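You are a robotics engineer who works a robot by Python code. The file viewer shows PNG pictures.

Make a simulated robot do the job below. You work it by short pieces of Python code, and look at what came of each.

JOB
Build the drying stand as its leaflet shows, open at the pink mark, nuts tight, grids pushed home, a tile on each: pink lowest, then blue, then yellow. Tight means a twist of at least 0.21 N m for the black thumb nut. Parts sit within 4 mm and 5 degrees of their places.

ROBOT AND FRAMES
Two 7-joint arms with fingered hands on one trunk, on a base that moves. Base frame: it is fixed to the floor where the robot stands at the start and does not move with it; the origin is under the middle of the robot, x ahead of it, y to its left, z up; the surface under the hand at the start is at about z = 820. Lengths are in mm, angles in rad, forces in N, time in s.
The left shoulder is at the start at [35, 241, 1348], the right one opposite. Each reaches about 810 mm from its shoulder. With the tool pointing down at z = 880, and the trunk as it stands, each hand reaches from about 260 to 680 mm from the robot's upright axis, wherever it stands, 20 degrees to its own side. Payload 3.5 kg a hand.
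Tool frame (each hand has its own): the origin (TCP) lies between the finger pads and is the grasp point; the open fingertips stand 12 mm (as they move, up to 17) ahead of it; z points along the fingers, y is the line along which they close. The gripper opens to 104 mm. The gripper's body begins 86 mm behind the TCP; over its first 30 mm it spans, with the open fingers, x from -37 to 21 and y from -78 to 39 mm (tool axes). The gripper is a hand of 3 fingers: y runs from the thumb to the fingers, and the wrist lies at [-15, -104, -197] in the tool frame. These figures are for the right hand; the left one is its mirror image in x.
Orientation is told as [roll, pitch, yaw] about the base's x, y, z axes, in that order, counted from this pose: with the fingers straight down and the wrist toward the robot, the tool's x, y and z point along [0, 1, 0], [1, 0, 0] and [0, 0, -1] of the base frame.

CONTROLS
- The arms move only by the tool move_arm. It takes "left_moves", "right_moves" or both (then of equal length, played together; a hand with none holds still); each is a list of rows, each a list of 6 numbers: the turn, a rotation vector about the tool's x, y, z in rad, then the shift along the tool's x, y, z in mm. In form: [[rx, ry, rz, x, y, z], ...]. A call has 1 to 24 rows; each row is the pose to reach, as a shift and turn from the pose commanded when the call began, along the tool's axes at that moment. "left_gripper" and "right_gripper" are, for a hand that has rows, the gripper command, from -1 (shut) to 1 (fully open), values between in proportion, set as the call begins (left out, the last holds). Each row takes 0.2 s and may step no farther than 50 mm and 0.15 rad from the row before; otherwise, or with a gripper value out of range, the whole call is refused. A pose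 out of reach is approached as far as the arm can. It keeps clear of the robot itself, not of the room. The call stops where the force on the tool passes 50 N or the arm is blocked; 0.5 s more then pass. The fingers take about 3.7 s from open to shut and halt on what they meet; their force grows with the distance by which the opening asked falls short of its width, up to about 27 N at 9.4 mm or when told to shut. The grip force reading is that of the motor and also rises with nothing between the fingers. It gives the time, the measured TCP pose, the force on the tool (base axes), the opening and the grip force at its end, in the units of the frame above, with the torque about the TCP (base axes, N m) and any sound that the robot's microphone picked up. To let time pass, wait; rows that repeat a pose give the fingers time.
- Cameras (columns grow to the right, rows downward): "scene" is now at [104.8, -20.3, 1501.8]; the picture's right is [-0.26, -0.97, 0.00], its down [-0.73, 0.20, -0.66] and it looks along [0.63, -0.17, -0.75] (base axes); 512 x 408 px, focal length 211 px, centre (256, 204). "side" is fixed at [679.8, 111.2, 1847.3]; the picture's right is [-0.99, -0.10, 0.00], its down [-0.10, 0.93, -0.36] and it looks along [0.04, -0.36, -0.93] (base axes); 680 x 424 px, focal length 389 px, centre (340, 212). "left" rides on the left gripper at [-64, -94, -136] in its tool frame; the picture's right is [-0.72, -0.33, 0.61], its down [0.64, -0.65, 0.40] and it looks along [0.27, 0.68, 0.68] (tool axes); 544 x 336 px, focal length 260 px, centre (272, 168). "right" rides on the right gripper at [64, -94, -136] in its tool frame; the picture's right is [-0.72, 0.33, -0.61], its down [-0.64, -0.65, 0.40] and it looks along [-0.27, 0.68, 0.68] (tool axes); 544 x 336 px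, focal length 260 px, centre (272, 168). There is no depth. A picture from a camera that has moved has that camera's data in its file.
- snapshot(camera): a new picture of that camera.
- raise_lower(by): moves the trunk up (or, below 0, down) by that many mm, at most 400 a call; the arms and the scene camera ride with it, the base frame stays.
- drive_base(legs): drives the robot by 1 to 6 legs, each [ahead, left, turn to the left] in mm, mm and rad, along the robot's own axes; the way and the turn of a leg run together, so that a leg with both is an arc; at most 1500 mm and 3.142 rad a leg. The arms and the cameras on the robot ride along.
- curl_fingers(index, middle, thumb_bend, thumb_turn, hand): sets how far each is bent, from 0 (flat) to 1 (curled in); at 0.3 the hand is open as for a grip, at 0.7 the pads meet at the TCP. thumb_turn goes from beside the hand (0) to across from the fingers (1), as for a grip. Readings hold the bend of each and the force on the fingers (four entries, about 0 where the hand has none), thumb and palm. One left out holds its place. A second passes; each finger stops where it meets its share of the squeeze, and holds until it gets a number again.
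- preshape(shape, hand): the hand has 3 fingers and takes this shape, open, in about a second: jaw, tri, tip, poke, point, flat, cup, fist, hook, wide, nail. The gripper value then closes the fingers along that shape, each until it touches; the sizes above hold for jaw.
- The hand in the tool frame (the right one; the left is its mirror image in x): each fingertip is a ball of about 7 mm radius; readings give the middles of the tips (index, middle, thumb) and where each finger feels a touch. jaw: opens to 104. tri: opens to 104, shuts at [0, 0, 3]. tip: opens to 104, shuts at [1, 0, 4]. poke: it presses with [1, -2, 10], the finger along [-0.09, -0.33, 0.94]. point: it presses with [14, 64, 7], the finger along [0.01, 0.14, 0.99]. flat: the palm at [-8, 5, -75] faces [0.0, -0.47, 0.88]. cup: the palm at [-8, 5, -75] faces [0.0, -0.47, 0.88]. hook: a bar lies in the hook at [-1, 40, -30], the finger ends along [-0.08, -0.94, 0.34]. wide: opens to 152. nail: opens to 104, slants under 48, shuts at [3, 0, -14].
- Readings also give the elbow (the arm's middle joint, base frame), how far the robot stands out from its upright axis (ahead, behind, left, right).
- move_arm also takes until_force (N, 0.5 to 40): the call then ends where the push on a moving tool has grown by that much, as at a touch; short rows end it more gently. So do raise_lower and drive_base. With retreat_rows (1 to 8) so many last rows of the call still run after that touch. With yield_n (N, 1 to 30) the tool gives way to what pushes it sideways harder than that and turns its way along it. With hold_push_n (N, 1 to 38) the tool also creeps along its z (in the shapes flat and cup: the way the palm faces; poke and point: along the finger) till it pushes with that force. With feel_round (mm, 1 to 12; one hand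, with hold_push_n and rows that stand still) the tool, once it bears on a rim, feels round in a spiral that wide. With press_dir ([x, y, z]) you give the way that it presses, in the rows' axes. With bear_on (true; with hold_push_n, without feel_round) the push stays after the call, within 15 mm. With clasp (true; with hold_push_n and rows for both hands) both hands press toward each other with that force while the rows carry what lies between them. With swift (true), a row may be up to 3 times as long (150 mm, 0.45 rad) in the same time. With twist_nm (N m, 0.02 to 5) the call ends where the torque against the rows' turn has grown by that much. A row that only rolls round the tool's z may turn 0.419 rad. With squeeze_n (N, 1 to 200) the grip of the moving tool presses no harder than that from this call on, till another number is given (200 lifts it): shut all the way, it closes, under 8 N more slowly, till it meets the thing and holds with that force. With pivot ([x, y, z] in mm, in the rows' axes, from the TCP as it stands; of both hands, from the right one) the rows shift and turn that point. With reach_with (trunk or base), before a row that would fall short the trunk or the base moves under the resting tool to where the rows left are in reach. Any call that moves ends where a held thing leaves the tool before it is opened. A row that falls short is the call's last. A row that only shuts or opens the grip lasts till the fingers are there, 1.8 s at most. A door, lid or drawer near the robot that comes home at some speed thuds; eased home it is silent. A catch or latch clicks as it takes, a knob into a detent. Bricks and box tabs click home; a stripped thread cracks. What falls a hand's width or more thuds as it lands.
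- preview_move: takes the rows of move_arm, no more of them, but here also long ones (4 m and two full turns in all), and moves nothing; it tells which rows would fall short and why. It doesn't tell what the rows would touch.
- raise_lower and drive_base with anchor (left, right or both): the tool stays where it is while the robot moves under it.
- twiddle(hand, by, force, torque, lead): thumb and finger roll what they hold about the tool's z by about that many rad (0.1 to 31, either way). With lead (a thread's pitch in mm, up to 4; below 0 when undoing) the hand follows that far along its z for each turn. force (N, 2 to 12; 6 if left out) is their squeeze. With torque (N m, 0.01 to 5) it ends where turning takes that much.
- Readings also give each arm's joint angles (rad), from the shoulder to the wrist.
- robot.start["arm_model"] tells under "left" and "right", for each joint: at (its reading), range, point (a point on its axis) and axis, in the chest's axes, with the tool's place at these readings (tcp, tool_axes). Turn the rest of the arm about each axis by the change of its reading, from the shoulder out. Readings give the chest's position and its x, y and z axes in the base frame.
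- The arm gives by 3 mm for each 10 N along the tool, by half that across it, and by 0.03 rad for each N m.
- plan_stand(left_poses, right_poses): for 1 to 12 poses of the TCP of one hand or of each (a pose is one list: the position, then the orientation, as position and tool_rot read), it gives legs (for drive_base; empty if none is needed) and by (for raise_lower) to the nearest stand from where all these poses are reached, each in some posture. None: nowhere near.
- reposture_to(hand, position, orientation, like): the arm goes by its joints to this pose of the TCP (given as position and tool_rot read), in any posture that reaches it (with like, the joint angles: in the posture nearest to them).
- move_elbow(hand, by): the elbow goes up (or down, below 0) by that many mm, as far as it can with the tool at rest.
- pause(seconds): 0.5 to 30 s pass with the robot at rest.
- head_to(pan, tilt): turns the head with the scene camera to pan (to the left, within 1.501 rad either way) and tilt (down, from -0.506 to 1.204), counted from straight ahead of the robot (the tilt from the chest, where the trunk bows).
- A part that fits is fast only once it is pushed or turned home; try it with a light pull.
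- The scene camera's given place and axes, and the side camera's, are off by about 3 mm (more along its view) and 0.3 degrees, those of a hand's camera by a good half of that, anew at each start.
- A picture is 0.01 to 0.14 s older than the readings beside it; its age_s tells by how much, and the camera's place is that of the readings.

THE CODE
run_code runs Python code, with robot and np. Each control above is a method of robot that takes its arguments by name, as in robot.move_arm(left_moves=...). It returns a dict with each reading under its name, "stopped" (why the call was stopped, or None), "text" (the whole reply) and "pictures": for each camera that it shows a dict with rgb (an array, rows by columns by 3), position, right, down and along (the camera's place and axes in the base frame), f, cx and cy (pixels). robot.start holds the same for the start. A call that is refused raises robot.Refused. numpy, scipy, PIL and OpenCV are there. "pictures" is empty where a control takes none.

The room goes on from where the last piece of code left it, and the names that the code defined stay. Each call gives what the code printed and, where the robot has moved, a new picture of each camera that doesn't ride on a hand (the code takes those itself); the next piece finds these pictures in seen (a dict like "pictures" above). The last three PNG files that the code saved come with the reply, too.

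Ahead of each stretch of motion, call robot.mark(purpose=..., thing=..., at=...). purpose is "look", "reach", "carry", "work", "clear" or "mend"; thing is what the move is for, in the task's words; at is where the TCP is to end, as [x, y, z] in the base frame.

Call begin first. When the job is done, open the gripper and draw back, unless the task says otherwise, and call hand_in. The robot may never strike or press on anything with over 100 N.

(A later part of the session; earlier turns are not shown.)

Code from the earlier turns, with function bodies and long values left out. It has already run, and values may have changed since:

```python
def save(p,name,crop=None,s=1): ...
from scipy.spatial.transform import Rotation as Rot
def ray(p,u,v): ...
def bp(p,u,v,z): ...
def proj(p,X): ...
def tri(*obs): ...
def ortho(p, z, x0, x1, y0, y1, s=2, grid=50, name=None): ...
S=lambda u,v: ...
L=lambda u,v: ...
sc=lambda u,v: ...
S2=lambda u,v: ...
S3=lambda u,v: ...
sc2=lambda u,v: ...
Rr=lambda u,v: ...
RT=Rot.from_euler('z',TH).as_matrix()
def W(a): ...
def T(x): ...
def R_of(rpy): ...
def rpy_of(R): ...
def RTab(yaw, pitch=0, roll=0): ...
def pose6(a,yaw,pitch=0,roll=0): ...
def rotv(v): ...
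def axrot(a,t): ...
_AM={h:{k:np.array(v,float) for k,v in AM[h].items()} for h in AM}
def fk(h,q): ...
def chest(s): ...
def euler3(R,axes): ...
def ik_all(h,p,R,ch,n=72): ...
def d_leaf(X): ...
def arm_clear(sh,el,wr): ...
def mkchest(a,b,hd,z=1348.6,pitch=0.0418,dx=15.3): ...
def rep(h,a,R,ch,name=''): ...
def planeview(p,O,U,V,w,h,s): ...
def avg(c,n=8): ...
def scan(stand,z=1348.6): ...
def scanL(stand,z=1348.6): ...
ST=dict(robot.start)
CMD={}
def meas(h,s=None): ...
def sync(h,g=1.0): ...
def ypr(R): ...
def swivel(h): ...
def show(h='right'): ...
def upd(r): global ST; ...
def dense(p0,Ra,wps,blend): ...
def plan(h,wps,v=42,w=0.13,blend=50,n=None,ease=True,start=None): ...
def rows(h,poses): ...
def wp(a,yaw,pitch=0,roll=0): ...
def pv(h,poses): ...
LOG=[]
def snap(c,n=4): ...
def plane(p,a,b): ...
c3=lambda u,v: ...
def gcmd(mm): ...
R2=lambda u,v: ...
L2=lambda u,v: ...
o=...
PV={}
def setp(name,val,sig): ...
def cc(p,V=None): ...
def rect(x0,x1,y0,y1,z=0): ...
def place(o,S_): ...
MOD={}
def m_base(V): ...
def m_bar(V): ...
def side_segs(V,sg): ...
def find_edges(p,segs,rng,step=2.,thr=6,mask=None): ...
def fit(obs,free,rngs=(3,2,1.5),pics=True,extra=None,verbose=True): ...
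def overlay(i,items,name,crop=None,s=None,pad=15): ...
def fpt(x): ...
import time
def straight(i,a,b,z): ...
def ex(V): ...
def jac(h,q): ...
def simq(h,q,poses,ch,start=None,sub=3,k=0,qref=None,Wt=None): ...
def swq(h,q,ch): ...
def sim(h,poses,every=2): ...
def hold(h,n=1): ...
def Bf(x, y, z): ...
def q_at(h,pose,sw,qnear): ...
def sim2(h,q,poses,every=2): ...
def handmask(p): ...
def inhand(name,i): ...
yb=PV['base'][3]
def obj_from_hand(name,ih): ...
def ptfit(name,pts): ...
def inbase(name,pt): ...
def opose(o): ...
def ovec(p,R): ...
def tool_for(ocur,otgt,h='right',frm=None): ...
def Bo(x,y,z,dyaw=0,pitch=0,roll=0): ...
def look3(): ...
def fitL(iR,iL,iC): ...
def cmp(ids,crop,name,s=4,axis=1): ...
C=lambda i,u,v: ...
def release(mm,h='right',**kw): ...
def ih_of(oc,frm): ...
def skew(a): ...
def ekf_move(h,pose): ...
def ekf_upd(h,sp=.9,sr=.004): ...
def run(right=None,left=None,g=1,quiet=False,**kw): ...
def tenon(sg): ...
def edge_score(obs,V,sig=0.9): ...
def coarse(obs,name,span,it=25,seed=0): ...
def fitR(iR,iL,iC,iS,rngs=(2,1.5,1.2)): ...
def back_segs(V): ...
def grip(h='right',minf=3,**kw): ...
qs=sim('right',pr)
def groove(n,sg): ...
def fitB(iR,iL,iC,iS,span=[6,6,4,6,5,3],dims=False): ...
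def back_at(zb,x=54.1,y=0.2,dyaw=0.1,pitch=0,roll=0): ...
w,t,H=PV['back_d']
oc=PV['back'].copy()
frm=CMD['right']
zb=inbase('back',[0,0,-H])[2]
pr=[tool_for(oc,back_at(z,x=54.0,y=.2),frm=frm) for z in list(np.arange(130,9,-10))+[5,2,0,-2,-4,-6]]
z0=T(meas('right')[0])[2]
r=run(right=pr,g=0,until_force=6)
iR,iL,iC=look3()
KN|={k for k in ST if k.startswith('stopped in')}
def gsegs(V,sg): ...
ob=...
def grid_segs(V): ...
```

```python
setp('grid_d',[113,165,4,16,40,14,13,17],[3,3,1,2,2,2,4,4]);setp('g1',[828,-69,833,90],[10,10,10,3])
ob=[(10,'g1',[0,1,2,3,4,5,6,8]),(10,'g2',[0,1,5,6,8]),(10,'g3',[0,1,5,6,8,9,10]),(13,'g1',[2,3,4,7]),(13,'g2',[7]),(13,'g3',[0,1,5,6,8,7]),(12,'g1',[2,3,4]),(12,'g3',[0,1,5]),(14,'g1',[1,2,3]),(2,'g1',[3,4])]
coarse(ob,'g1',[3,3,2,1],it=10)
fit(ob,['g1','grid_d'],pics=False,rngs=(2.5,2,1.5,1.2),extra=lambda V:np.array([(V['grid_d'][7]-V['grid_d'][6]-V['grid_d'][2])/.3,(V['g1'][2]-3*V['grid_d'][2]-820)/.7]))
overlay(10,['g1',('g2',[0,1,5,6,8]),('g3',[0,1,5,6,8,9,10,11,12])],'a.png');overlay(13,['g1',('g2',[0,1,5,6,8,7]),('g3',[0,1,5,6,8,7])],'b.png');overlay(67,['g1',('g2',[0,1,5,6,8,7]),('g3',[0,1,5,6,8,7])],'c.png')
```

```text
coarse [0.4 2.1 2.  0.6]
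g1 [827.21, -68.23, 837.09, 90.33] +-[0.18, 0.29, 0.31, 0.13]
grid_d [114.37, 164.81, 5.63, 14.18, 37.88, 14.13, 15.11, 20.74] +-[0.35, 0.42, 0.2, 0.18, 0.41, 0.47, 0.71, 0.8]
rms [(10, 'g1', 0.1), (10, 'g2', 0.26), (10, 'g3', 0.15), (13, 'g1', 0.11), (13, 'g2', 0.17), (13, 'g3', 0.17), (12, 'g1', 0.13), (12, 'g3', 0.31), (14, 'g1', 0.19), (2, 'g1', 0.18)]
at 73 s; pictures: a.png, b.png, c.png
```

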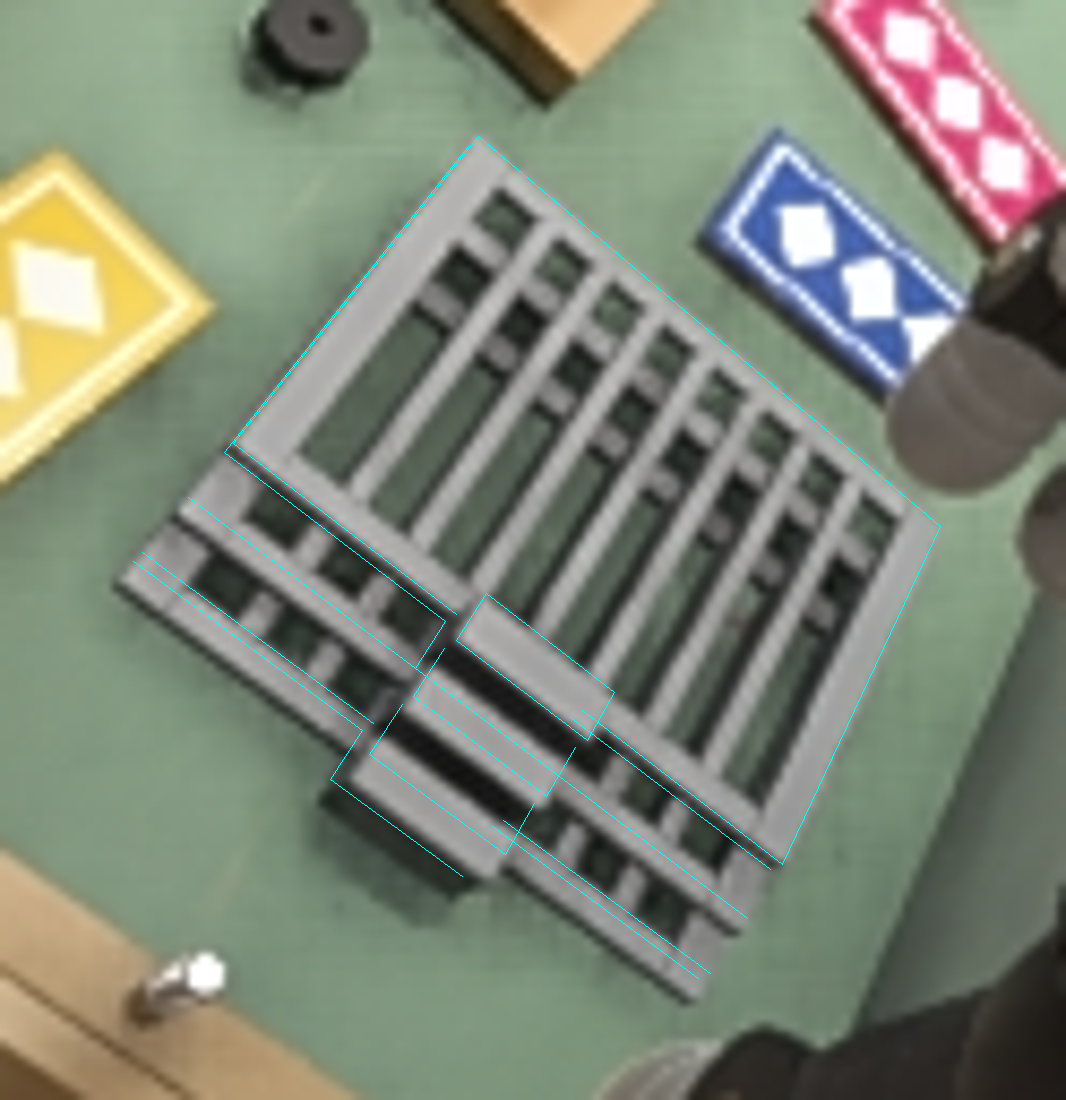

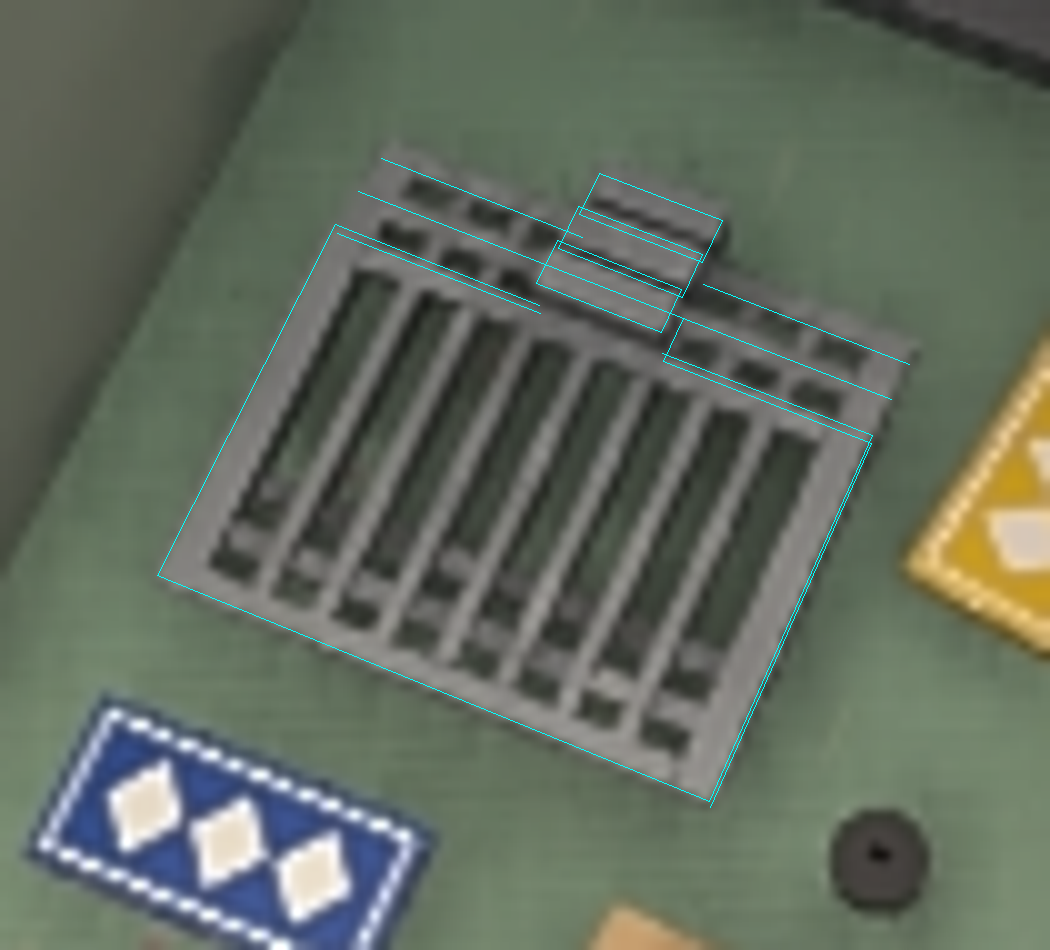

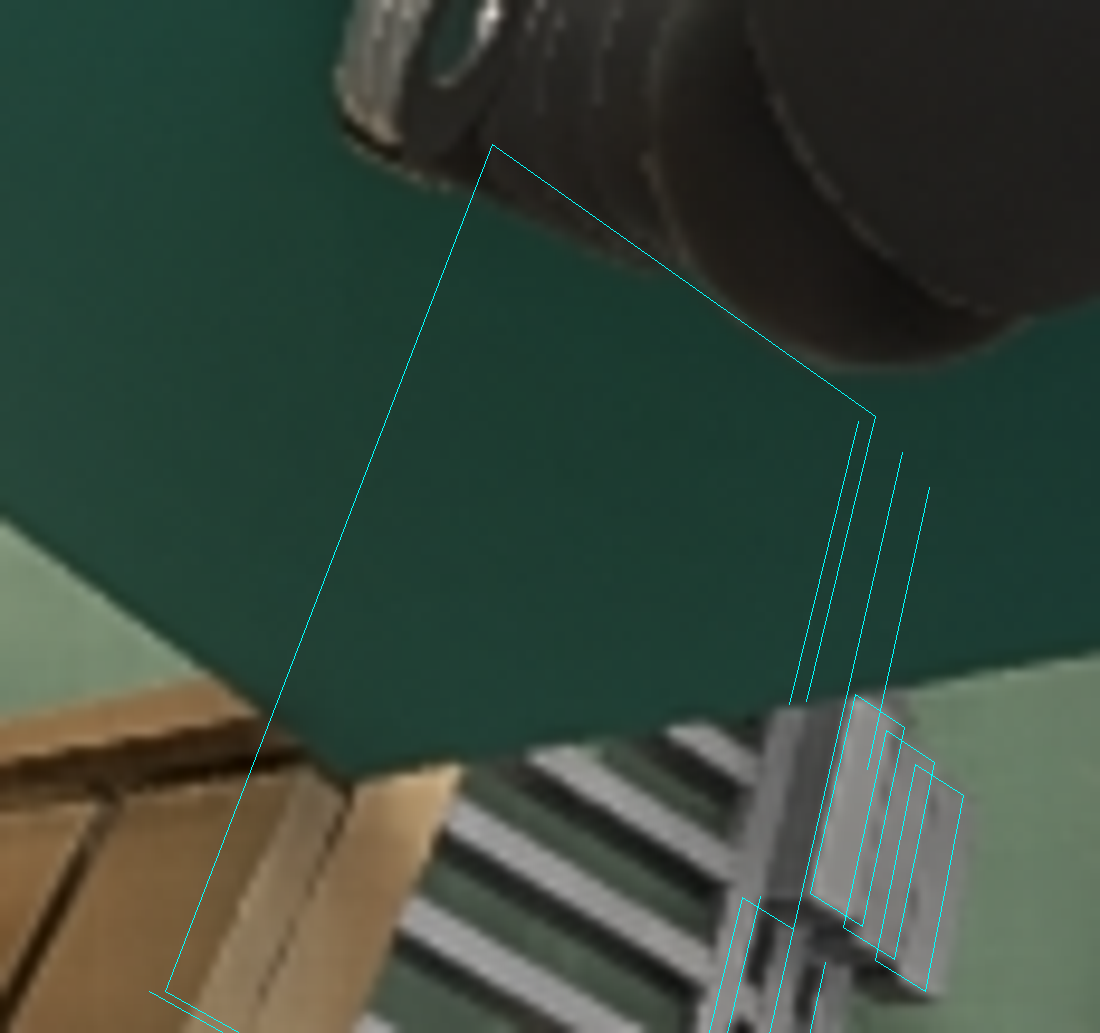

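```python
setp('grid_d',[114,165,5,18.5,40,14,15,20],[3,3,1,2,2,2,4,4])
fit(ob,['g1','grid_d'],pics=False,rngs=(1.5,1.2,1.2),extra=lambda V:np.array([(V['grid_d'][7]-V['grid_d'][6]-V['grid_d'][2])/.3,(V['g1'][2]-3*V['grid_d'][2]-820)/1.]))
overlay(10,['g1',('g2',[0,1,5,6,8]),('g3',[0,1,5,6,8,9,10,11,12])],'a.png');overlay(35,['g1',('g2',[0,1,5,6,8,7]),('g3',[0,1,5,6,8,9,10,11,12])],'b.png');save(LOG[5],'c.png',(170,70,250,130),14)
```

```text
g1 [827.55, -68.79, 837.37, 90.51] +-[0.17, 0.27, 0.3, 0.12]
grid_d [114.91, 164.91, 5.91, 17.84, 38.56, 12.33, 12.67, 18.62] +-[0.34, 0.41, 0.21, 0.17, 0.39, 0.33, 0.55, 0.63]
rms [(10, 'g1', 0.08), (10, 'g2', 0.1), (10, 'g3', 0.07), (13, 'g1', 0.08), (13, 'g2', 0.31), (13, 'g3', 0.32), (12, 'g1', 0.13), (12, 'g3', 0.41), (14, 'g1', 0.08), (2, 'g1', 0.12)]
at 73 s; pictures: a.png, b.png, c.png
```

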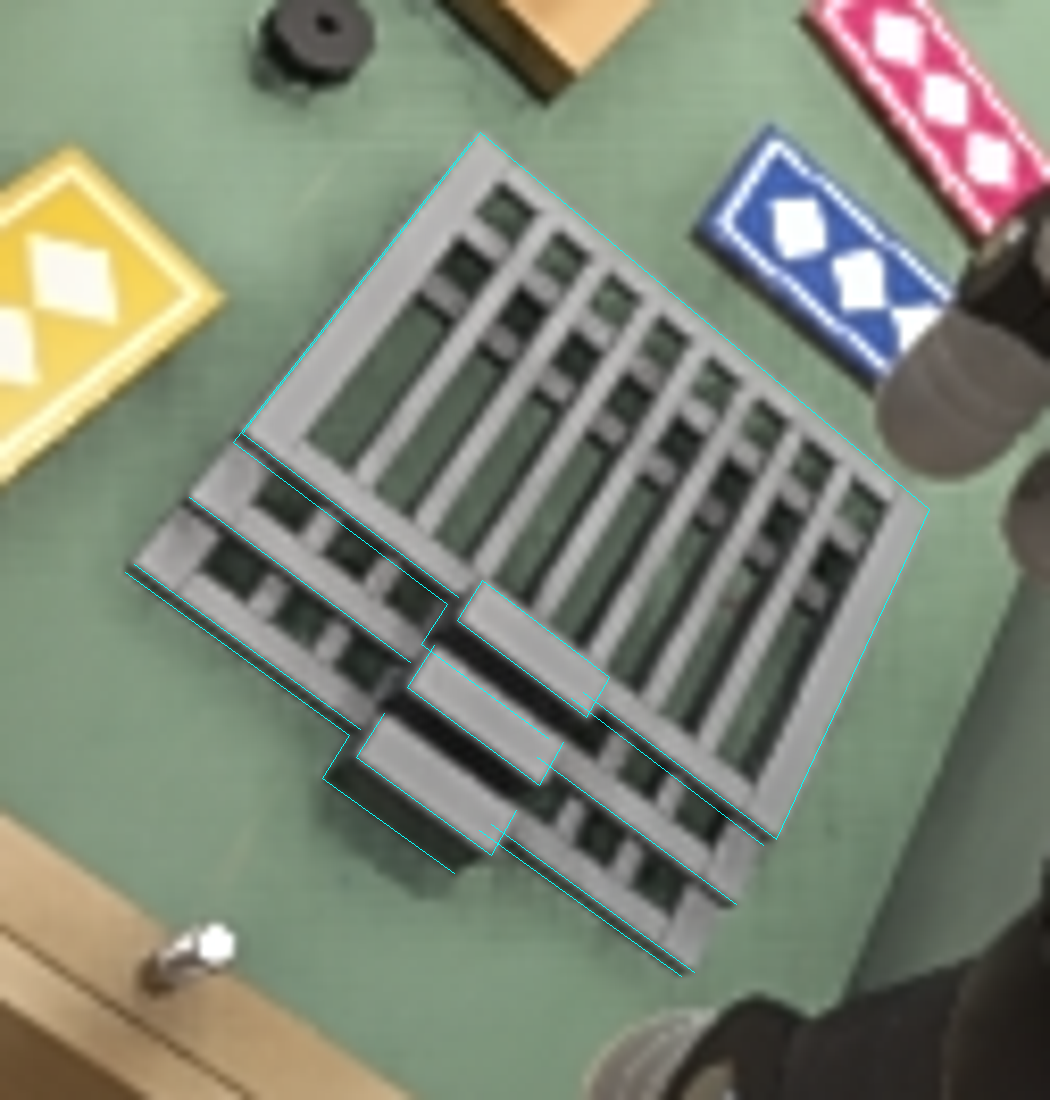

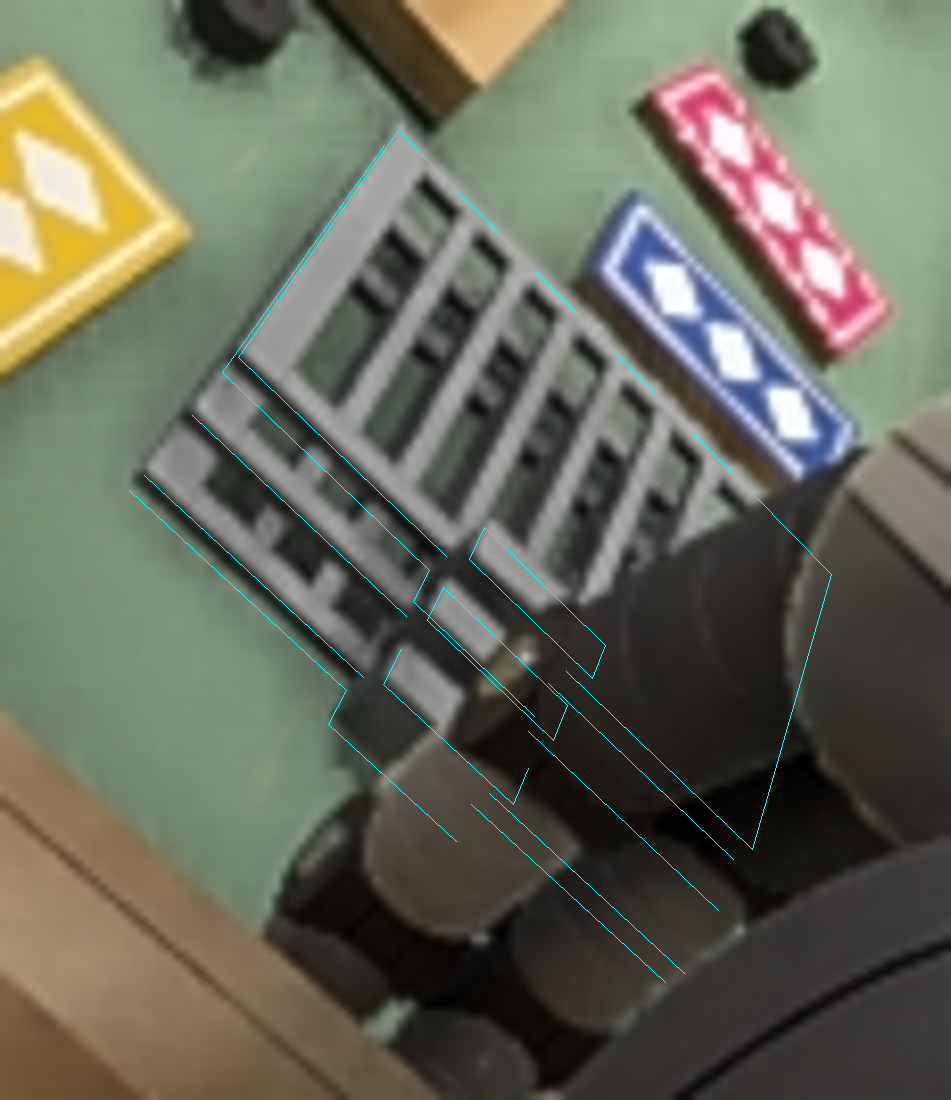

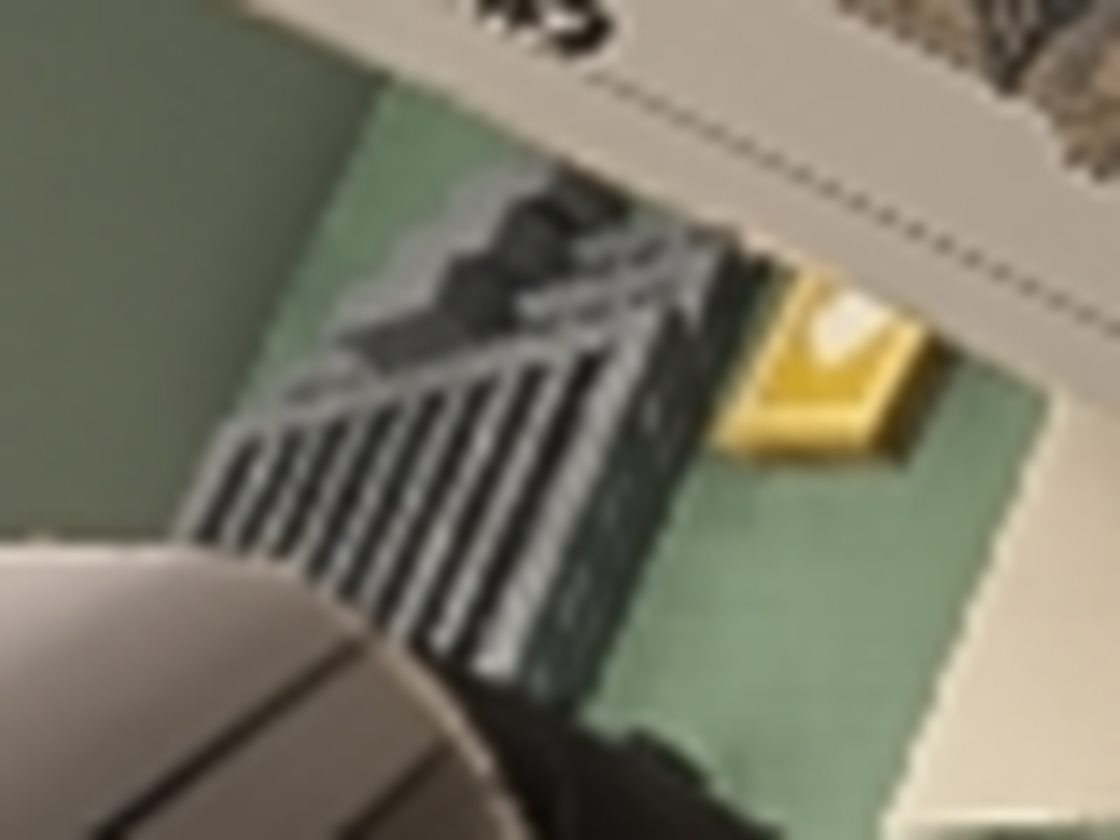

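```python
print(T(ST['chest position']),ST['robot x, y, heading'])
for pt in [-12,0,12]:
  for z in [31,127]:
    tg=Bf(-191,0,z)
    pr=plan('right',[wp([700,200,1080],-4,pt),wp([tg[0]+40,tg[1],1080],-4,pt),wp(tg,yb,pt)])
    pr=plan('right',[wp(Bf(-70,0,z),-4,pt),wp(tg,yb,pt)],blend=5,v=30)
    print(pt,z);pv('right',pr);sim('right',pr)
```

```text
[ 276.012  107.859 1349.3  ] [281.6, 13.5, 0.347]
-12 31
11 rows: every row is in reach
sim sw/d/clear/margin 100/366/84/0.39 97/374/53/0.27 92/395/28/0.16 85/411/15/0.06 77/416/-1/0.00 78/424/13/0.00 [ 0.94 -0.07 -2.17  1.71  0.54 -2.01  2.82]
-12 127
10 rows: right hand would fall short: row 7, 8, 9, 10 (row 7: the arm would meet the robot's body; short by 16.0 mm and 0.0 rad; the last pose is in reach with the trunk moved by 100.0 mm; with reach_with the robot looks for a place from which the rows are in reach)
sim sw/d/clear/margin 98/352/82/0.25 92/344/74/0.03 91/345/84/0.00 98/352/121/0.00 97/360/126/0.00 [ 1.32 -0.19 -2.18  2.01  1.01 -2.01  3.  ]
0 31
11 rows: every row is in reach
sim sw/d/clear/margin 100/367/86/0.41 97/373/60/0.36 93/386/37/0.32 87/393/22/0.25 79/393/18/0.13 74/397/0/0.06 [ 0.93  0.09 -2.02  1.84  0.5  -1.95  2.7 ]
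0 127
10 rows: right hand would fall short: row 8, 9, 10 (row 8: the arm would meet the robot's body; short by 13.0 mm and 0.0 rad; the last pose is in reach with the trunk moved by 100.0 mm; with reach_with the robot looks for a place from which the rows are in reach)
sim sw/d/clear/margin 98/352/89/0.32 93/339/85/0.19 87/332/80/0.06 83/332/80/0.00 87/337/93/0.00 [ 1.24  0.03 -2.02  2.11  0.88 -2.01  2.92]
12 31
11 rows: every row is in reach
sim sw/d/clear/margin 100/367/88/0.43 98/374/67/0.45 94/384/46/0.49 90/387/30/0.46 83/380/24/0.34 78/381/21/0.27 [ 1.    0.21 -1.97  1.92  0.6  -1.74  2.65]
12 127
10 rows: right hand would fall short: row 10 (row 10: the arm would meet the robot's body; short by 10.0 mm and 0.0 rad; the last pose is in reach with the trunk moved by 50.0 mm; with reach_with the robot looks for a place from which the rows are in reach)
sim sw/d/clear/margin 98/354/95/0.38 94/341/95/0.35 89/329/92/0.28 84/322/86/0.16 80/322/78/0.09 [ 1.17  0.22 -1.86  2.17  0.83 -1.92  2.73]
at 73 s; pictures: scene, side
```

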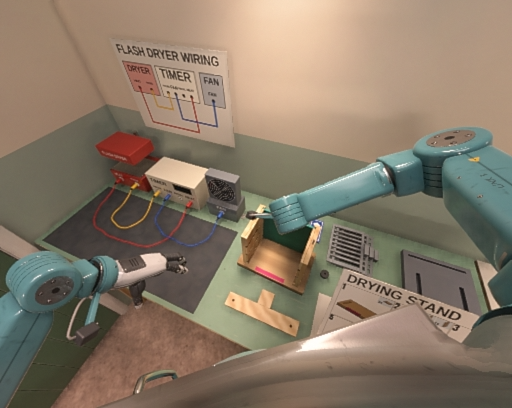

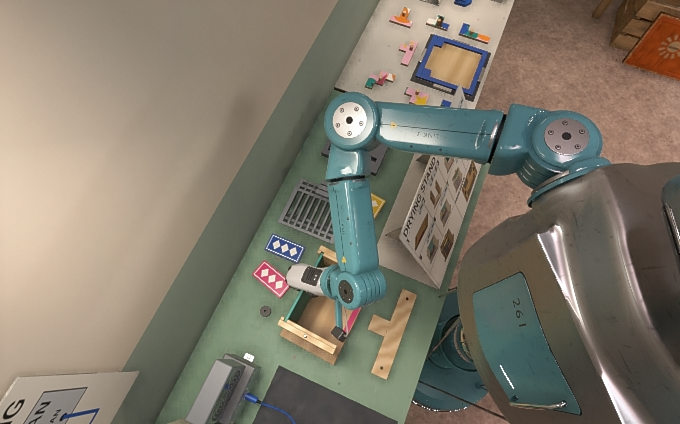

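```python
def simc(h,q,poses,ch,every=3,lab=''):
    qs=simq(h,q,poses,ch);rg=_AM[h]['range'];A=np.array([[*swq(h,q,ch),np.minimum(q-rg[:,0],rg[:,1]-q).min()] for q in qs])
    cl=min(d_leaf(p+R@[66 if h=='right' else -66,-100,-143])[0]-20 for p,R in poses)
    print('  ',lab,'n=%d sw %d..%d d %d..%d clear %d cam %d margin %.2f maxdq %.2f'%(len(poses),A[0,0],A[-1,0],A[:,1].min(),A[:,1].max(),A[:,2].min(),cl,A[:,3].min(),abs(np.diff([q]+qs,axis=0)).max()),np.round(qs[-1],2));return qs[-1]
def ride(pose,A,B):
    Ra=Rot.from_euler('z',np.radians(B[2]-A[2])).as_matrix();return W([B[0],B[1],0])+Ra@(pose[0]-W([A[0],A[1],0])),Ra@pose[1]
SA=(264,98,37.1);chA=chest(ST)
p1=plan('right',[wp([744,199,1065],-1,-4),wp([829,-70,1050],80,-10),wp([829,-78,850],90.5,-12)],blend=[30,70])
q1=simc('right',np.array(ST['right_joint angles']),p1,chA,lab='to grid')
for SB in [(120,110,37),(115,215,22),(120,290,12),(150,250,22),(150,330,12)]:
  print(SB);chB=mkchest(*SB)
  for z in [31,127]:
    pre=Bf(-195,0,z);top=wp([pre[0]+15,pre[1],1075],yb,-12);topA=ride(top,SB,SA)
    p2=plan('right',[wp([829,-60,1075],85,-12),topA],blend=80,start=p1[-1]);
    if z==31: print('   topA',T(topA[0]),ypr(topA[1]));q2=simc('right',q1,p2,chA,lab='carry')
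    p3=plan('right',[wp(pre,yb,-12)],start=top);q3=simc('right',q2,p3,chB,lab='down')
    p4=plan('right',[wp(Bf(-70,0,z),yb,-12)],start=p3[-1]);q4=simc('right',q3,p4,chB,lab='in')
  pl=ride(CMD['left'],SA,SB);print('   left',T(pl[0]),ypr(pl[1])[0])
```

```text
to grid n=18 sw 100..121 d 276..544 clear 78 cam 98 margin 0.00 maxdq 0.65 [ 0.48  1.17 -1.25  0.93  2.86 -0.91 -2.17]
(120, 110, 37)
   topA [ 653.09   205.042 1075.   ] [ -4.158 -12.     -0.   ]
   carry n=18 sw 120..103 d 234..529 clear 95 cam 87 margin 0.00 maxdq 0.69 [-1.15  2.57  1.59  2.51  2.86  2.01 -1.9 ]
   down n=6 sw 104..115 d 234..234 clear 248 cam 267 margin 0.00 maxdq 0.23 [-1.15  2.57  1.01  2.51  2.86  2.01 -0.83]
   in n=5 sw 116..123 d 234..260 clear 192 cam 220 margin 0.00 maxdq 0.12 [-1.15  2.57  0.77  2.42  2.86  2.01 -0.45]
   down n=4 sw 104..108 d 234..234 clear 283 cam 294 margin 0.00 maxdq 0.19 [-1.15  2.57  1.32  2.51  2.86  2.01 -1.38]
   in n=5 sw 109..115 d 234..234 clear 249 cam 232 margin 0.00 maxdq 0.16 [-1.15  2.57  1.01  2.51  2.86  2.01 -0.75]
   left [295.447 428.436 998.948] -22.557290333866156
(115, 215, 22)
   topA [ 644.308  202.027 1075.   ] [ 10.842 -12.      0.   ]
   carry n=16 sw 120..101 d 234..529 clear 95 cam 87 margin 0.00 maxdq 0.69 [-1.15  2.57  1.68  2.51  2.86  2.01 -2.01]
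   down n=6 sw 103..121 d 234..234 clear 228 cam 267 margin 0.00 maxdq 0.32 [-1.15  2.57  0.81  2.51  2.86  2.01 -0.67]
   in n=5 sw 122..127 d 234..283 clear 176 cam 220 margin 0.00 maxdq 0.08 [-1.15  2.57  0.68  2.33  2.86  1.92 -0.52]
   down n=4 sw 103..110 d 234..234 clear 287 cam 294 margin 0.00 maxdq 0.27 [-1.15  2.57  1.22  2.51  2.86  2.01 -1.24]
   in n=5 sw 112..121 d 234..242 clear 225 cam 232 margin 0.00 maxdq 0.16 [-1.15  2.57  0.82  2.48  2.86  1.91 -0.66]
   left [366.887 477.177 998.948] -37.557290333866156
(120, 290, 12)
   topA [ 647.753  196.448 1075.   ] [ 20.842 -12.     -0.   ]
   carry n=15 sw 120..101 d 234..529 clear 94 cam 87 margin 0.00 maxdq 0.70 [-1.15  2.57  1.71  2.51  2.86  2.01 -1.8 ]
   down n=6 sw 101..127 d 234..234 clear 219 cam 267 margin 0.00 maxdq 0.46 [-1.15  2.57  0.63  2.51  2.86  2.01 -0.56]
   in n=5 sw 128..130 d 238..306 clear 163 cam 220 margin 0.00 maxdq 0.15 [-1.15  2.57  0.62  2.23  2.86  1.69 -0.62]
   down n=4 sw 101..115 d 234..234 clear 275 cam 294 margin 0.00 maxdq 0.41 [-1.15  2.57  1.    2.51  2.86  2.01 -1.02]
   in n=5 sw 118..124 d 234..272 clear 211 cam 232 margin 0.00 maxdq 0.18 [-1.15  2.57  0.75  2.37  2.86  1.67 -0.77]
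   left [413.586 504.454 998.948] -47.55729033386616
(150, 250, 22)
   topA [ 619.634  159.118 1075.   ] [ 10.842 -12.      0.   ]
   carry n=16 sw 120..101 d 234..529 clear 85 cam 87 margin 0.00 maxdq 0.73 [-1.15  2.57  1.72  2.51  2.86  2.01 -2.23]
   down n=6 sw 102..122 d 234..234 clear 215 cam 267 margin 0.00 maxdq 0.38 [-1.15  2.57  0.77  2.51  2.86  2.01 -0.69]
   in n=5 sw 124..130 d 234..264 clear 163 cam 220 margin 0.00 maxdq 0.09 [-1.15  2.57  0.58  2.4   2.86  1.97 -0.44]
   down n=4 sw 102..109 d 234..234 clear 283 cam 294 margin 0.00 maxdq 0.29 [-1.15  2.57  1.27  2.51  2.86  2.01 -1.4 ]
   in n=5 sw 111..121 d 234..234 clear 213 cam 232 margin 0.00 maxdq 0.20 [-1.15  2.53  0.78  2.51  2.86  2.01 -0.66]
   left [401.887 512.177 998.948] -37.557290333866156
(150, 330, 12)
   topA [ 637.554  147.499 1075.   ] [ 20.842 -12.     -0.   ]
   carry n=15 sw 120..102 d 234..529 clear 87 cam 87 margin 0.00 maxdq 0.59 [-1.15  2.55  1.61  2.51  2.86  2.01 -1.58]
   down n=6 sw 100..132 d 234..234 clear 200 cam 267 margin 0.00 maxdq 0.56 [-1.15  2.57  0.52  2.51  2.86  2.01 -0.51]
   in n=5 sw 132..134 d 234..300 clear 150 cam 220 margin 0.00 maxdq 0.16 [-1.15  2.57  0.51  2.26  2.86  1.66 -0.54]
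   down n=4 sw 99..116 d 234..234 clear 271 cam 294 margin 0.00 maxdq 0.47 [-1.15  2.57  1.    2.51  2.86  2.01 -1.09]
   in n=5 sw 120..129 d 234..264 clear 192 cam 232 margin 0.00 maxdq 0.22 [-1.15  2.57  0.6   2.4   2.86  1.6  -0.68]
   left [443.586 544.454 998.948] -47.55729033386616
at 73 s; pictures: none, as the robot has not moved
```

```python
def lst(h,pose,ch,sws=range(50,141,10),lab=''):
    k=ik_all(h,*pose,ch)
    if k is None: print(lab,'far');return
    print(lab,'d %.0f'%k['d'],'cam %.0f'%(d_leaf(pose[0]+pose[1]@[66 if h=='right' else -66,-100,-143])[0]-20))
    for sw in sws:
        for x in k['sol']:
            if abs(x[3]-sw)<2.4 and x[0][5]<0: print('   ',sw,np.round(x[0],2),'m %.2f clear %d'%(x[1],arm_clear(k['sh'],x[2],k['wr'])))
lst('right',wp([829,-60,848],90.5,-12),chA,lab='g1')
lst('right',wp([829,-111,836],90.5,-12),chA,lab='g3')
lst('right',wp([856,192,832],75),chA,lab='pink')
lst('right',wp([862,104,832],90),chA,lab='blue')
lst('right',wp([692,-86,832],172),chA,lab='yellow')
```

```text
g1 d 541 cam 185
    50 [ 0.07  0.71  0.21  0.97  1.61 -1.3  -1.75] m 0.70 clear -32
    60 [ 0.06  0.78  0.06  0.97  1.77 -1.22 -1.76] m 0.79 clear -20
    70 [ 0.06  0.86 -0.1   0.97  1.93 -1.14 -1.78] m 0.87 clear -6
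    80 [ 0.08  0.94 -0.27  0.97  2.1  -1.06 -1.82] m 0.76 clear 8
    90 [ 0.13  1.01 -0.47  0.97  2.29 -1.   -1.88] m 0.58 clear 25
    100 [ 0.21  1.07 -0.7   0.97  2.48 -0.94 -1.96] m 0.38 clear 43
    110 [ 0.34  1.13 -0.97  0.97  2.69 -0.89 -2.05] m 0.17 clear 61
g3 d 562 cam 191
    50 [ 0.12  0.74  0.25  0.73  1.62 -1.39 -1.94] m 0.62 clear -23
    60 [ 0.11  0.8   0.1   0.73  1.79 -1.33 -1.95] m 0.68 clear -14
    70 [ 0.1   0.86 -0.06  0.73  1.95 -1.26 -1.97] m 0.70 clear -3
    80 [ 0.12  0.92 -0.24  0.73  2.13 -1.21 -2.  ] m 0.70 clear 7
    90 [ 0.15  0.98 -0.43  0.73  2.3  -1.15 -2.04] m 0.56 clear 19
    100 [ 0.21  1.03 -0.64  0.73  2.49 -1.11 -2.09] m 0.37 clear 32
    110 [ 0.29  1.07 -0.88  0.73  2.68 -1.08 -2.15] m 0.18 clear 44
pink d 540 cam 194
    50 [ 0.57  0.51 -0.58  0.97  1.16 -0.78 -0.78] m 0.91 clear -9
    60 [ 0.62  0.57 -0.76  0.97  1.29 -0.7  -0.74] m 0.93 clear 8
    70 [ 0.7   0.62 -0.96  0.97  1.41 -0.61 -0.71] m 0.93 clear 27
    80 [ 0.78  0.66 -1.16  0.97  1.56 -0.53 -0.7 ] m 0.93 clear 45
    90 [ 0.87  0.68 -1.38  0.97  1.72 -0.45 -0.71] m 0.93 clear 64
    100 [ 0.97  0.69 -1.6   0.97  1.92 -0.36 -0.76] m 0.93 clear 82
    110 [ 1.07  0.67 -1.82  0.97  2.19 -0.29 -0.88] m 0.67 clear 98
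    120 [ 1.17  0.65 -2.03  0.97  2.57 -0.23 -1.12] m 0.29 clear 113
    140 [ 1.32  0.55 -2.43  0.97 -2.67 -0.22 -1.88] m 0.14 clear 135
blue d 548 cam 209
    50 [ 0.5   0.6  -0.39  0.89  1.38 -1.02 -1.32] m 0.86 clear -4
    60 [ 0.54  0.66 -0.57  0.89  1.53 -0.94 -1.31] m 0.86 clear 10
    70 [ 0.6   0.72 -0.77  0.89  1.69 -0.86 -1.31] m 0.86 clear 26
    80 [ 0.68  0.77 -0.98  0.89  1.86 -0.78 -1.33] m 0.86 clear 43
    90 [ 0.77  0.8  -1.2   0.89  2.05 -0.71 -1.38] m 0.81 clear 60
    100 [ 0.87  0.82 -1.43  0.89  2.26 -0.65 -1.44] m 0.60 clear 77
    110 [ 0.97  0.82 -1.67  0.89  2.49 -0.59 -1.54] m 0.37 clear 93
    120 [ 1.08  0.8  -1.9   0.89  2.76 -0.55 -1.67] m 0.11 clear 108
yellow d 481 cam 197
    50 [-0.02  0.63  0.03  1.4   1.05 -1.89 -2.45] m 0.11 clear -44
    60 [-0.01  0.74 -0.12  1.4   1.19 -1.79 -2.4 ] m 0.22 clear -27
    70 [ 0.01  0.84 -0.27  1.4   1.33 -1.68 -2.36] m 0.33 clear -14
    80 [ 0.08  0.94 -0.46  1.4   1.46 -1.56 -2.34] m 0.44 clear 6
    90 [ 0.18  1.04 -0.69  1.4   1.59 -1.45 -2.33] m 0.56 clear 31
    100 [ 0.35  1.11 -0.97  1.4   1.72 -1.33 -2.34] m 0.66 clear 57
    110 [ 0.58  1.15 -1.32  1.4   1.86 -1.22 -2.37] m 0.63 clear 83
    120 [ 0.85  1.16 -1.7   1.4   2.01 -1.11 -2.41] m 0.59 clear 99
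    130 [ 1.1   1.13 -2.06  1.4   2.17 -1.01 -2.48] m 0.50 clear 111
    140 [ 1.29  1.06 -2.37  1.4   2.35 -0.92 -2.57] m 0.20 clear 120
at 73 s; pictures: none, as the robot has not moved
```

```python
def simq(h,q,poses,ch,start=None,sub=4,**_):
    q=np.array(q,float);c,Rc=ch;out=[];rg=_AM[h]['range']
    p0,Ra,_,_=fk(h,q)
    for p1,R1 in poses:
        p1=Rc.T@(p1-c);R1=Rc.T@R1;rv=Rot.from_matrix(R1@Ra.T).as_rotvec()
        for t in np.arange(1,sub+1)/sub:
            pt=p0+t*(p1-p0);Rt=rotv(t*rv)@Ra
            for it in range(2):
                p,R,J,_=jac(h,q);e=np.concatenate([(pt-p)/1000,Rot.from_matrix(Rt@R.T).as_rotvec()])
                Jp=J.T@np.linalg.inv(J@J.T+1e-6*np.eye(6));dq=Jp@e
                pen=np.clip(rg[:,0]+.12-(q+dq),0,None)-np.clip(q+dq-rg[:,1]+.12,0,None)
                if pen.any():
                    nv=np.linalg.svd(J)[2][-1];a=pen!=0;dq+=nv*np.clip((nv[a]@pen[a])/(nv[a]@nv[a]+.02),-.1,.1)
                q=np.clip(q+dq,rg[:,0],rg[:,1])
        p0,Ra=p1,R1;out.append(q.copy())
    return out
q0=np.array(ST['right_joint angles'])
for via in [wp([840,130,1050],45,-8),wp([850,160,1030],40,-8),wp([850,100,1000],60,-10)]:
    p1=plan('right',[wp([744,199,1060],-1,-4),via,wp([829,-78,900],90.5,-12),wp([829,-78,856],90.5,-12)],blend=[30,60,25])
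    q1=sim2('right',q0,p1,1);simc('right',q0,p1,chA)
for SB in [(120,110,37),(115,215,22),(120,290,12)]:
  print(SB);chB=mkchest(*SB)
  for z in [31,127]:
    pre=Bf(-195,0,z);top=wp([pre[0]+15,pre[1],1075],yb,-12);topA=ride(top,SB,SA)
    p2=plan('right',[wp([835,-55,920],90,-12),wp([850,80,1075],60,-12),topA],blend=[40,70],start=p1[-1]);
    if z==31: print('   topA',T(topA[0]),ypr(topA[1]));q2=simc('right',q1,p2,chA,lab='carry')
    p3=plan('right',[wp(pre,yb,-12)],start=top);q3=simc('right',q2,p3,chB,lab='down')
    p4=plan('right',[wp(Bf(-70,0,z),yb,-12)],start=p3[-1]);q4=simc('right',q3,p4,chB,lab='in')
```

```text
101/357/109/0.39 100/341/136/0.33 100/326/143/0.36 102/320/131/0.34 102/318/124/0.33 103/321/123/0.34 104/329/129/0.37 105/340/139/0.42 106/353/145/0.44 109/367/146/0.36 114/386/146/0.17 114/402/169/0.00 117/439/139/0.09 116/470/125/0.09 114/504/108/0.13 111/532/76/0.17 110/540/64/0.18 [ 0.28  1.16 -0.9   0.97  2.68 -0.93 -2.05]
    n=17 sw 101..110 d 318..540 clear 64 cam 108 margin 0.00 maxdq 1.48 [ 0.28  1.16 -0.9   0.97  2.68 -0.93 -2.05]
   101/357/109/0.39 100/341/136/0.33 101/331/143/0.38 102/330/131/0.38 103/334/124/0.40 104/343/123/0.43 106/355/128/0.48 107/365/133/0.48 109/375/137/0.43 112/385/139/0.36 117/400/141/0.22 125/421/148/0.02 127/446/147/0.14 133/474/146/0.17 141/504/144/0.19 150/532/131/0.24 152/540/124/0.26 [ 1.09  1.14 -2.31  0.97  0.45  0.93  0.65]
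    n=17 sw 101..152 d 330..540 clear 109 cam 108 margin 0.02 maxdq 0.23 [ 1.09  1.14 -2.31  0.97  0.45  0.93  0.65]
   100/356/110/0.39 100/340/137/0.33 101/325/136/0.35 102/318/118/0.33 103/317/105/0.32 105/321/99/0.34 106/330/102/0.38 108/344/112/0.43 110/363/126/0.38 113/383/141/0.29 119/404/152/0.12 123/424/166/0.00 126/449/153/0.16 132/475/148/0.20 140/504/144/0.22 149/531/130/0.26 151/540/123/0.28 [ 1.08  1.15 -2.28  0.97  0.44  0.93  0.66]
    n=17 sw 100..151 d 317..540 clear 99 cam 99 margin 0.00 maxdq 0.24 [ 1.08  1.15 -2.28  0.97  0.44  0.93  0.66]
(120, 110, 37)
   topA [ 653.09   205.042 1075.   ] [ -4.158 -12.     -0.   ]
   carry n=16 sw 147..-78 d 234..526 clear -18 cam 108 margin 0.00 maxdq 1.22 [-1.15 -0.4  -0.92  2.51 -2.86  1.5   3.  ]
   down n=6 sw -79..-25 d 234..370 clear 14 cam 267 margin 0.00 maxdq 1.43 [-0.17 -0.4   0.53  1.96 -2.23 -0.02  1.11]
   in n=5 sw -31..-13 d 330..441 clear 116 cam 220 margin 0.12 maxdq 1.14 [ 0.04 -0.19 -0.14  1.62 -0.87 -1.1   0.99]
   down n=4 sw -79..-84 d 234..234 clear 282 cam 294 margin 0.00 maxdq 0.26 [-1.15 -0.4  -0.48  2.51 -2.86  0.94  3.  ]
   in n=5 sw -70..-27 d 234..294 clear 104 cam 232 margin 0.00 maxdq 0.38 [-0.12 -0.4   0.12  2.28 -2.86  1.02  3.  ]
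(115, 215, 22)
   topA [ 644.308  202.027 1075.   ] [ 10.842 -12.      0.   ]
   carry n=14 sw 147..-43 d 234..526 clear -5 cam 102 margin 0.00 maxdq 1.28 [-0.58 -0.4  -0.49  2.51 -2.86  1.53  3.  ]
   down n=6 sw -48..-25 d 234..339 clear 87 cam 267 margin 0.00 maxdq 0.32 [-0.3  -0.4   0.37  2.11 -2.86  0.47  2.27]
   in n=5 sw -24..-31 d 332..349 clear 34 cam 220 margin 0.00 maxdq 0.13 [ 0.2  -0.4   0.69  2.08 -2.86  0.59  2.27]
   down n=4 sw -49..-52 d 234..234 clear 248 cam 294 margin 0.00 maxdq 0.19 [-0.79 -0.4  -0.29  2.51 -2.86  0.97  2.97]
   in n=5 sw -44..-27 d 240..308 clear 128 cam 232 margin 0.00 maxdq 0.20 [-0.09 -0.4   0.07  2.23 -2.86  1.09  3.  ]
(120, 290, 12)
   topA [ 647.753  196.448 1075.   ] [ 20.842 -12.     -0.   ]
   carry n=13 sw 147..-31 d 234..527 clear 0 cam 99 margin 0.00 maxdq 1.30 [-0.34 -0.38 -0.37  2.51 -2.86  1.59  3.  ]
   down n=6 sw -35..-29 d 234..349 clear 126 cam 267 margin 0.00 maxdq 0.25 [-0.39 -0.4   0.26  2.05 -2.86  0.57  2.52]
   in n=5 sw -28..-31 d 354..406 clear 46 cam 220 margin 0.00 maxdq 0.12 [ 0.05 -0.4   0.4   1.8  -2.86  0.66  2.8 ]
   down n=4 sw -35..-41 d 234..242 clear 241 cam 294 margin 0.00 maxdq 0.20 [-0.61 -0.4  -0.18  2.48 -2.86  1.    2.93]
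   in n=5 sw -36..-27 d 252..320 clear 144 cam 232 margin 0.00 maxdq 0.17 [-0.03 -0.4   0.06  2.18 -2.86  1.14  3.  ]
at 73 s; pictures: none, as the robot has not moved
```

```python
def hand_sph(h,g):
    A=np.array([(6,g/2+7,4,7),(-11,g/2+7,4,7),(0,-g/2-7,3,7),(6,g/2+26,-20,11),(-13,g/2+26,-20,11),(8,42+g/5,-55,13),(-15,42+g/5,-55,13),(-5,15,-85,27),(-8,-15,-105,29),(-10,-45,-125,31),(0,-g/2-20,-20,11),(0,-35-g/8,-50,17),(0,-40,-85,23),(-15,-71,-153,37),(-15,-104,-197,50),(66,-100,-143,18),(30,-90,-148,10)],float)
    if h=='left': A[:,0]*=-1
    return A
def d_box(X,lo,hi): return np.linalg.norm(np.maximum(np.maximum(np.array(lo)-X,X-np.array(hi)),0),axis=-1)
STAND_TOP=[0]
def d_env(Xw,solid=True):
    X=Xw@RT;B=(X-PV['base'][:3])@Rot.from_euler('z',np.radians(PV['base'][3])).as_matrix()
    D=[d_leaf(Xw),958-X[:,0],d_box(X,[775,375,820],[930,530,975]),d_box(B,[-75,-115,-21],[75,115,0]),d_box(B,[-65,77,0],[65,96,161]),d_box(B,[-65,-96,0],[65,-77,161]),d_box(B,[51,-84,0],[58,84,159]),d_box(B,[-4,86,0],[4,94,183]),d_box(B,[-4,-94,0],[4,-86,183])]
    if STAND_TOP[0]: D.append(d_box(B,[-20,-110,160],[65,110,184]))
    return np.min(D,0)
def env_clear(h,poses,g,held=None):
    S_=hand_sph(h,g)
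    if held is not None: S_=np.concatenate([S_,held])
    PP=[]
    for A,B in zip(poses[:-1],poses[1:]): PP+=[((A[0]+B[0])/2,(A[1]+B[1])/2),B]
    X=np.concatenate([p+S_[:,:3]@R.T for p,R in PP])
    return (d_env(X).reshape(len(PP),-1)-S_[:,3]).min(1)
def evalp(h,q,poses,ch,g,held=None,sub=2,start=None):
    qs=np.array(simq(h,q,poses,ch,sub=sub));rg=_AM[h]['range']
    A=np.array([swq(h,q_,ch) for q_ in qs]);mg=np.minimum(qs-rg[:,0],rg[:,1]-qs).min(1)
    return dict(q=qs,sw=A[:,0],d=A[:,1],cl=A[:,2],mg=mg,env=env_clear(h,[start or CMD[h]]+poses,g,held),dq=abs(np.diff(np.concatenate([[q],qs]),axis=0)).max(1))
def summ(E,lab=''): print(lab,'n=%d sw %d..%d dmax %d leaf %d env %d margin %.2f q6max %.2f sing2 %.2f maxdq %.2f'%(len(E['q']),E['sw'][0],E['sw'][-1],E['d'].max(),E['cl'].min(),E['env'].min(),E['mg'].min(),E['q'][:,5].max(),abs(E['q'][:,1]-np.pi/2).min(),E['dq'].max()),np.round(E['q'][-1],2))
def pen(E,envmin=22,skip=(0,0)):
    e=E['env'][skip[0]:len(E['env'])-skip[1]]
    return .3*max(0,35-E['cl'].min())+.5*max(0,envmin-e.min())+40*max(0,.25-E['mg'].min())+30*max(0,E['q'][:,5].max()+.42)+30*max(0,E['dq'].max()-.24)
def plen(start,poses):
    Ps=[start]+poses;return sum(max(np.linalg.norm(B[0]-A[0])/42,Rot.from_matrix(B[1]@A[1].T).magnitude()/.13)*.7+np.linalg.norm(B[0]-A[0])/42*.3 for A,B in zip(Ps[:-1],Ps[1:]))
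def cem(f,x0,sg,it=7,n=26,seed=0):
    rs=np.random.RandomState(seed);x0=np.array(x0,float);sg=np.array(sg,float);best=(f(x0),x0.copy())
    for i in range(it):
        X=x0+sg*rs.randn(n,len(x0));X[0]=best[1];F=np.array([f(x) for x in X]);o=np.argsort(F)
        if F[o[0]]<best[0]: best=(F[o[0]],X[o[0]].copy())
        el=X[o[:6]];x0=el.mean(0);sg=.5*sg+.5*el.std(0)
    print('cem',round(best[0],1),np.round(best[1]));return best[1]
def mk1(x): return plan('right',[wp([744,199,1055],-1,-4),wp(x[:3],x[3],x[4]),wp([829,-80,905],90.5,-12)],blend=[30,70])
for sw in [100,85]:
    qq=q_at('right',CMD['right'],sw,q0)[0]
    f=lambda x:(lambda p:plen(CMD['right'],p)+pen(evalp('right',qq,p+[wp([829,-70,875],90.5,-12),wp([829,-60,848],90.5,-12)],chA,26),skip=(5,0)))(mk1(x))
    t0=time.time();x=cem(f,[800,30,1050,40,-8],[40,60,20,25,8]);summ(evalp('right',qq,mk1(x)+[wp([829,-70,875],90.5,-12),wp([829,-60,848],90.5,-12)],chA,26),str(sw));print(time.time()-t0)
```

```text
cem 29.5 [ 881.   45. 1037.   77.    6.]
100 n=20 sw 99..110 dmax 540 leaf 62 env 8 margin 0.00 q6max -0.60 sing2 0.15 maxdq 0.41 [ 0.35  1.13 -0.98  0.97  2.7  -0.89 -2.05]
7.977340936660767
cem 25.8 [ 874.  136. 1007.   83.    7.]
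85 n=22 sw 84..108 dmax 540 leaf 58 env 8 margin 0.08 q6max -0.62 sing2 0.20 maxdq 0.35 [ 0.32  1.12 -0.93  0.97  2.66 -0.9  -2.03]
8.255260705947876
at 73 s; pictures: none, as the robot has not moved
```

```python
tail=[wp([829,-70,875],90.5,-12),wp([829,-60,848],90.5,-12)]
up=wp([744,199,1055],-1,-4)
def mk1(x): return plan('right',[wp(x[:3],x[3],x[4]),wp([829,-80,905],90.5,-12)],blend=[70],start=up)
for sw in [80,70,60]:
    qq=q_at('right',up,sw,q0)[0]
    f=lambda x:(lambda p:plen(up,p)+pen(evalp('right',qq,p+tail,chA,26,start=up)))(mk1(x))
    x=cem(f,[820,30,1050,50,-8],[30,60,20,25,8]);E=evalp('right',qq,mk1(x)+tail,chA,26,start=up);summ(E,str(sw));print(np.round(E['sw']),np.round(E['cl']))
def jpath(h,qa,qb,ch,n=14):
    c,Rc=ch;o=[];qs=[np.array(qa)+(np.array(qb)-qa)*t for t in np.linspace(0,1,n)]
    for q in qs: p,R,_,_=fk(h,q);o.append((c+Rc@p,Rc@R))
    return qs,o
qa=q_at('right',up,100,q0)[0];qb=q_at('right',wp([829,-80,905],90.5,-12),95,np.array([.2,1,-.5,1.2,2.3,-1,-1.9]))[0]
qs,o=jpath('right',qa,qb,chA)
for q,(p,R) in zip(qs,o): print(np.round(T(p)),np.round(ypr(R)),np.round(swq('right',q,chA)))
```

```text
cem 23.0 [ 888.  129. 1037.   79.    5.]
80 n=20 sw 81..108 dmax 540 leaf 58 env 32 margin 0.09 q6max -0.64 sing2 0.19 maxdq 0.32 [ 0.32  1.12 -0.93  0.97  2.66 -0.9  -2.03]
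[ 81.  83.  85.  87.  88.  90.  91.  92.  93.  93.  93.  95.  99. 103. 109. 115. 117. 115. 112. 109.] [129. 134. 138. 140. 146. 157. 170. 174. 176. 178. 175. 167. 159. 152. 146. 140. 120. 108.  81.  59.]
cem 21.9 [ 876.  119. 1026.   90.    7.]
70 n=21 sw 76..108 dmax 540 leaf 58 env 29 margin 0.11 q6max -0.71 sing2 0.20 maxdq 0.30 [ 0.32  1.12 -0.93  0.97  2.66 -0.9  -2.03]
[ 76.  79.  81.  83.  85.  86.  88.  89.  90.  90.  90.  90.  91.  95. 100. 106. 112. 116. 115. 112. 109.] [120. 125. 131. 134. 138. 146. 155. 159. 162. 164. 165. 164. 159. 151. 145. 141. 135. 119. 108.  81.  59.]
Traceback (most recent call last):
  File "code69", line 6, in <module>
    qq=q_at('right',up,sw,q0)[0]
       ~~~~^^^^^^^^^^^^^^^^^^
  File "code27", line 4, in q_at
    return min(s,key=lambda x:np.linalg.norm(x[0]-qnear))
ValueError: min() iterable argument is empty
at 73 s; pictures: none, as the robot has not moved
```

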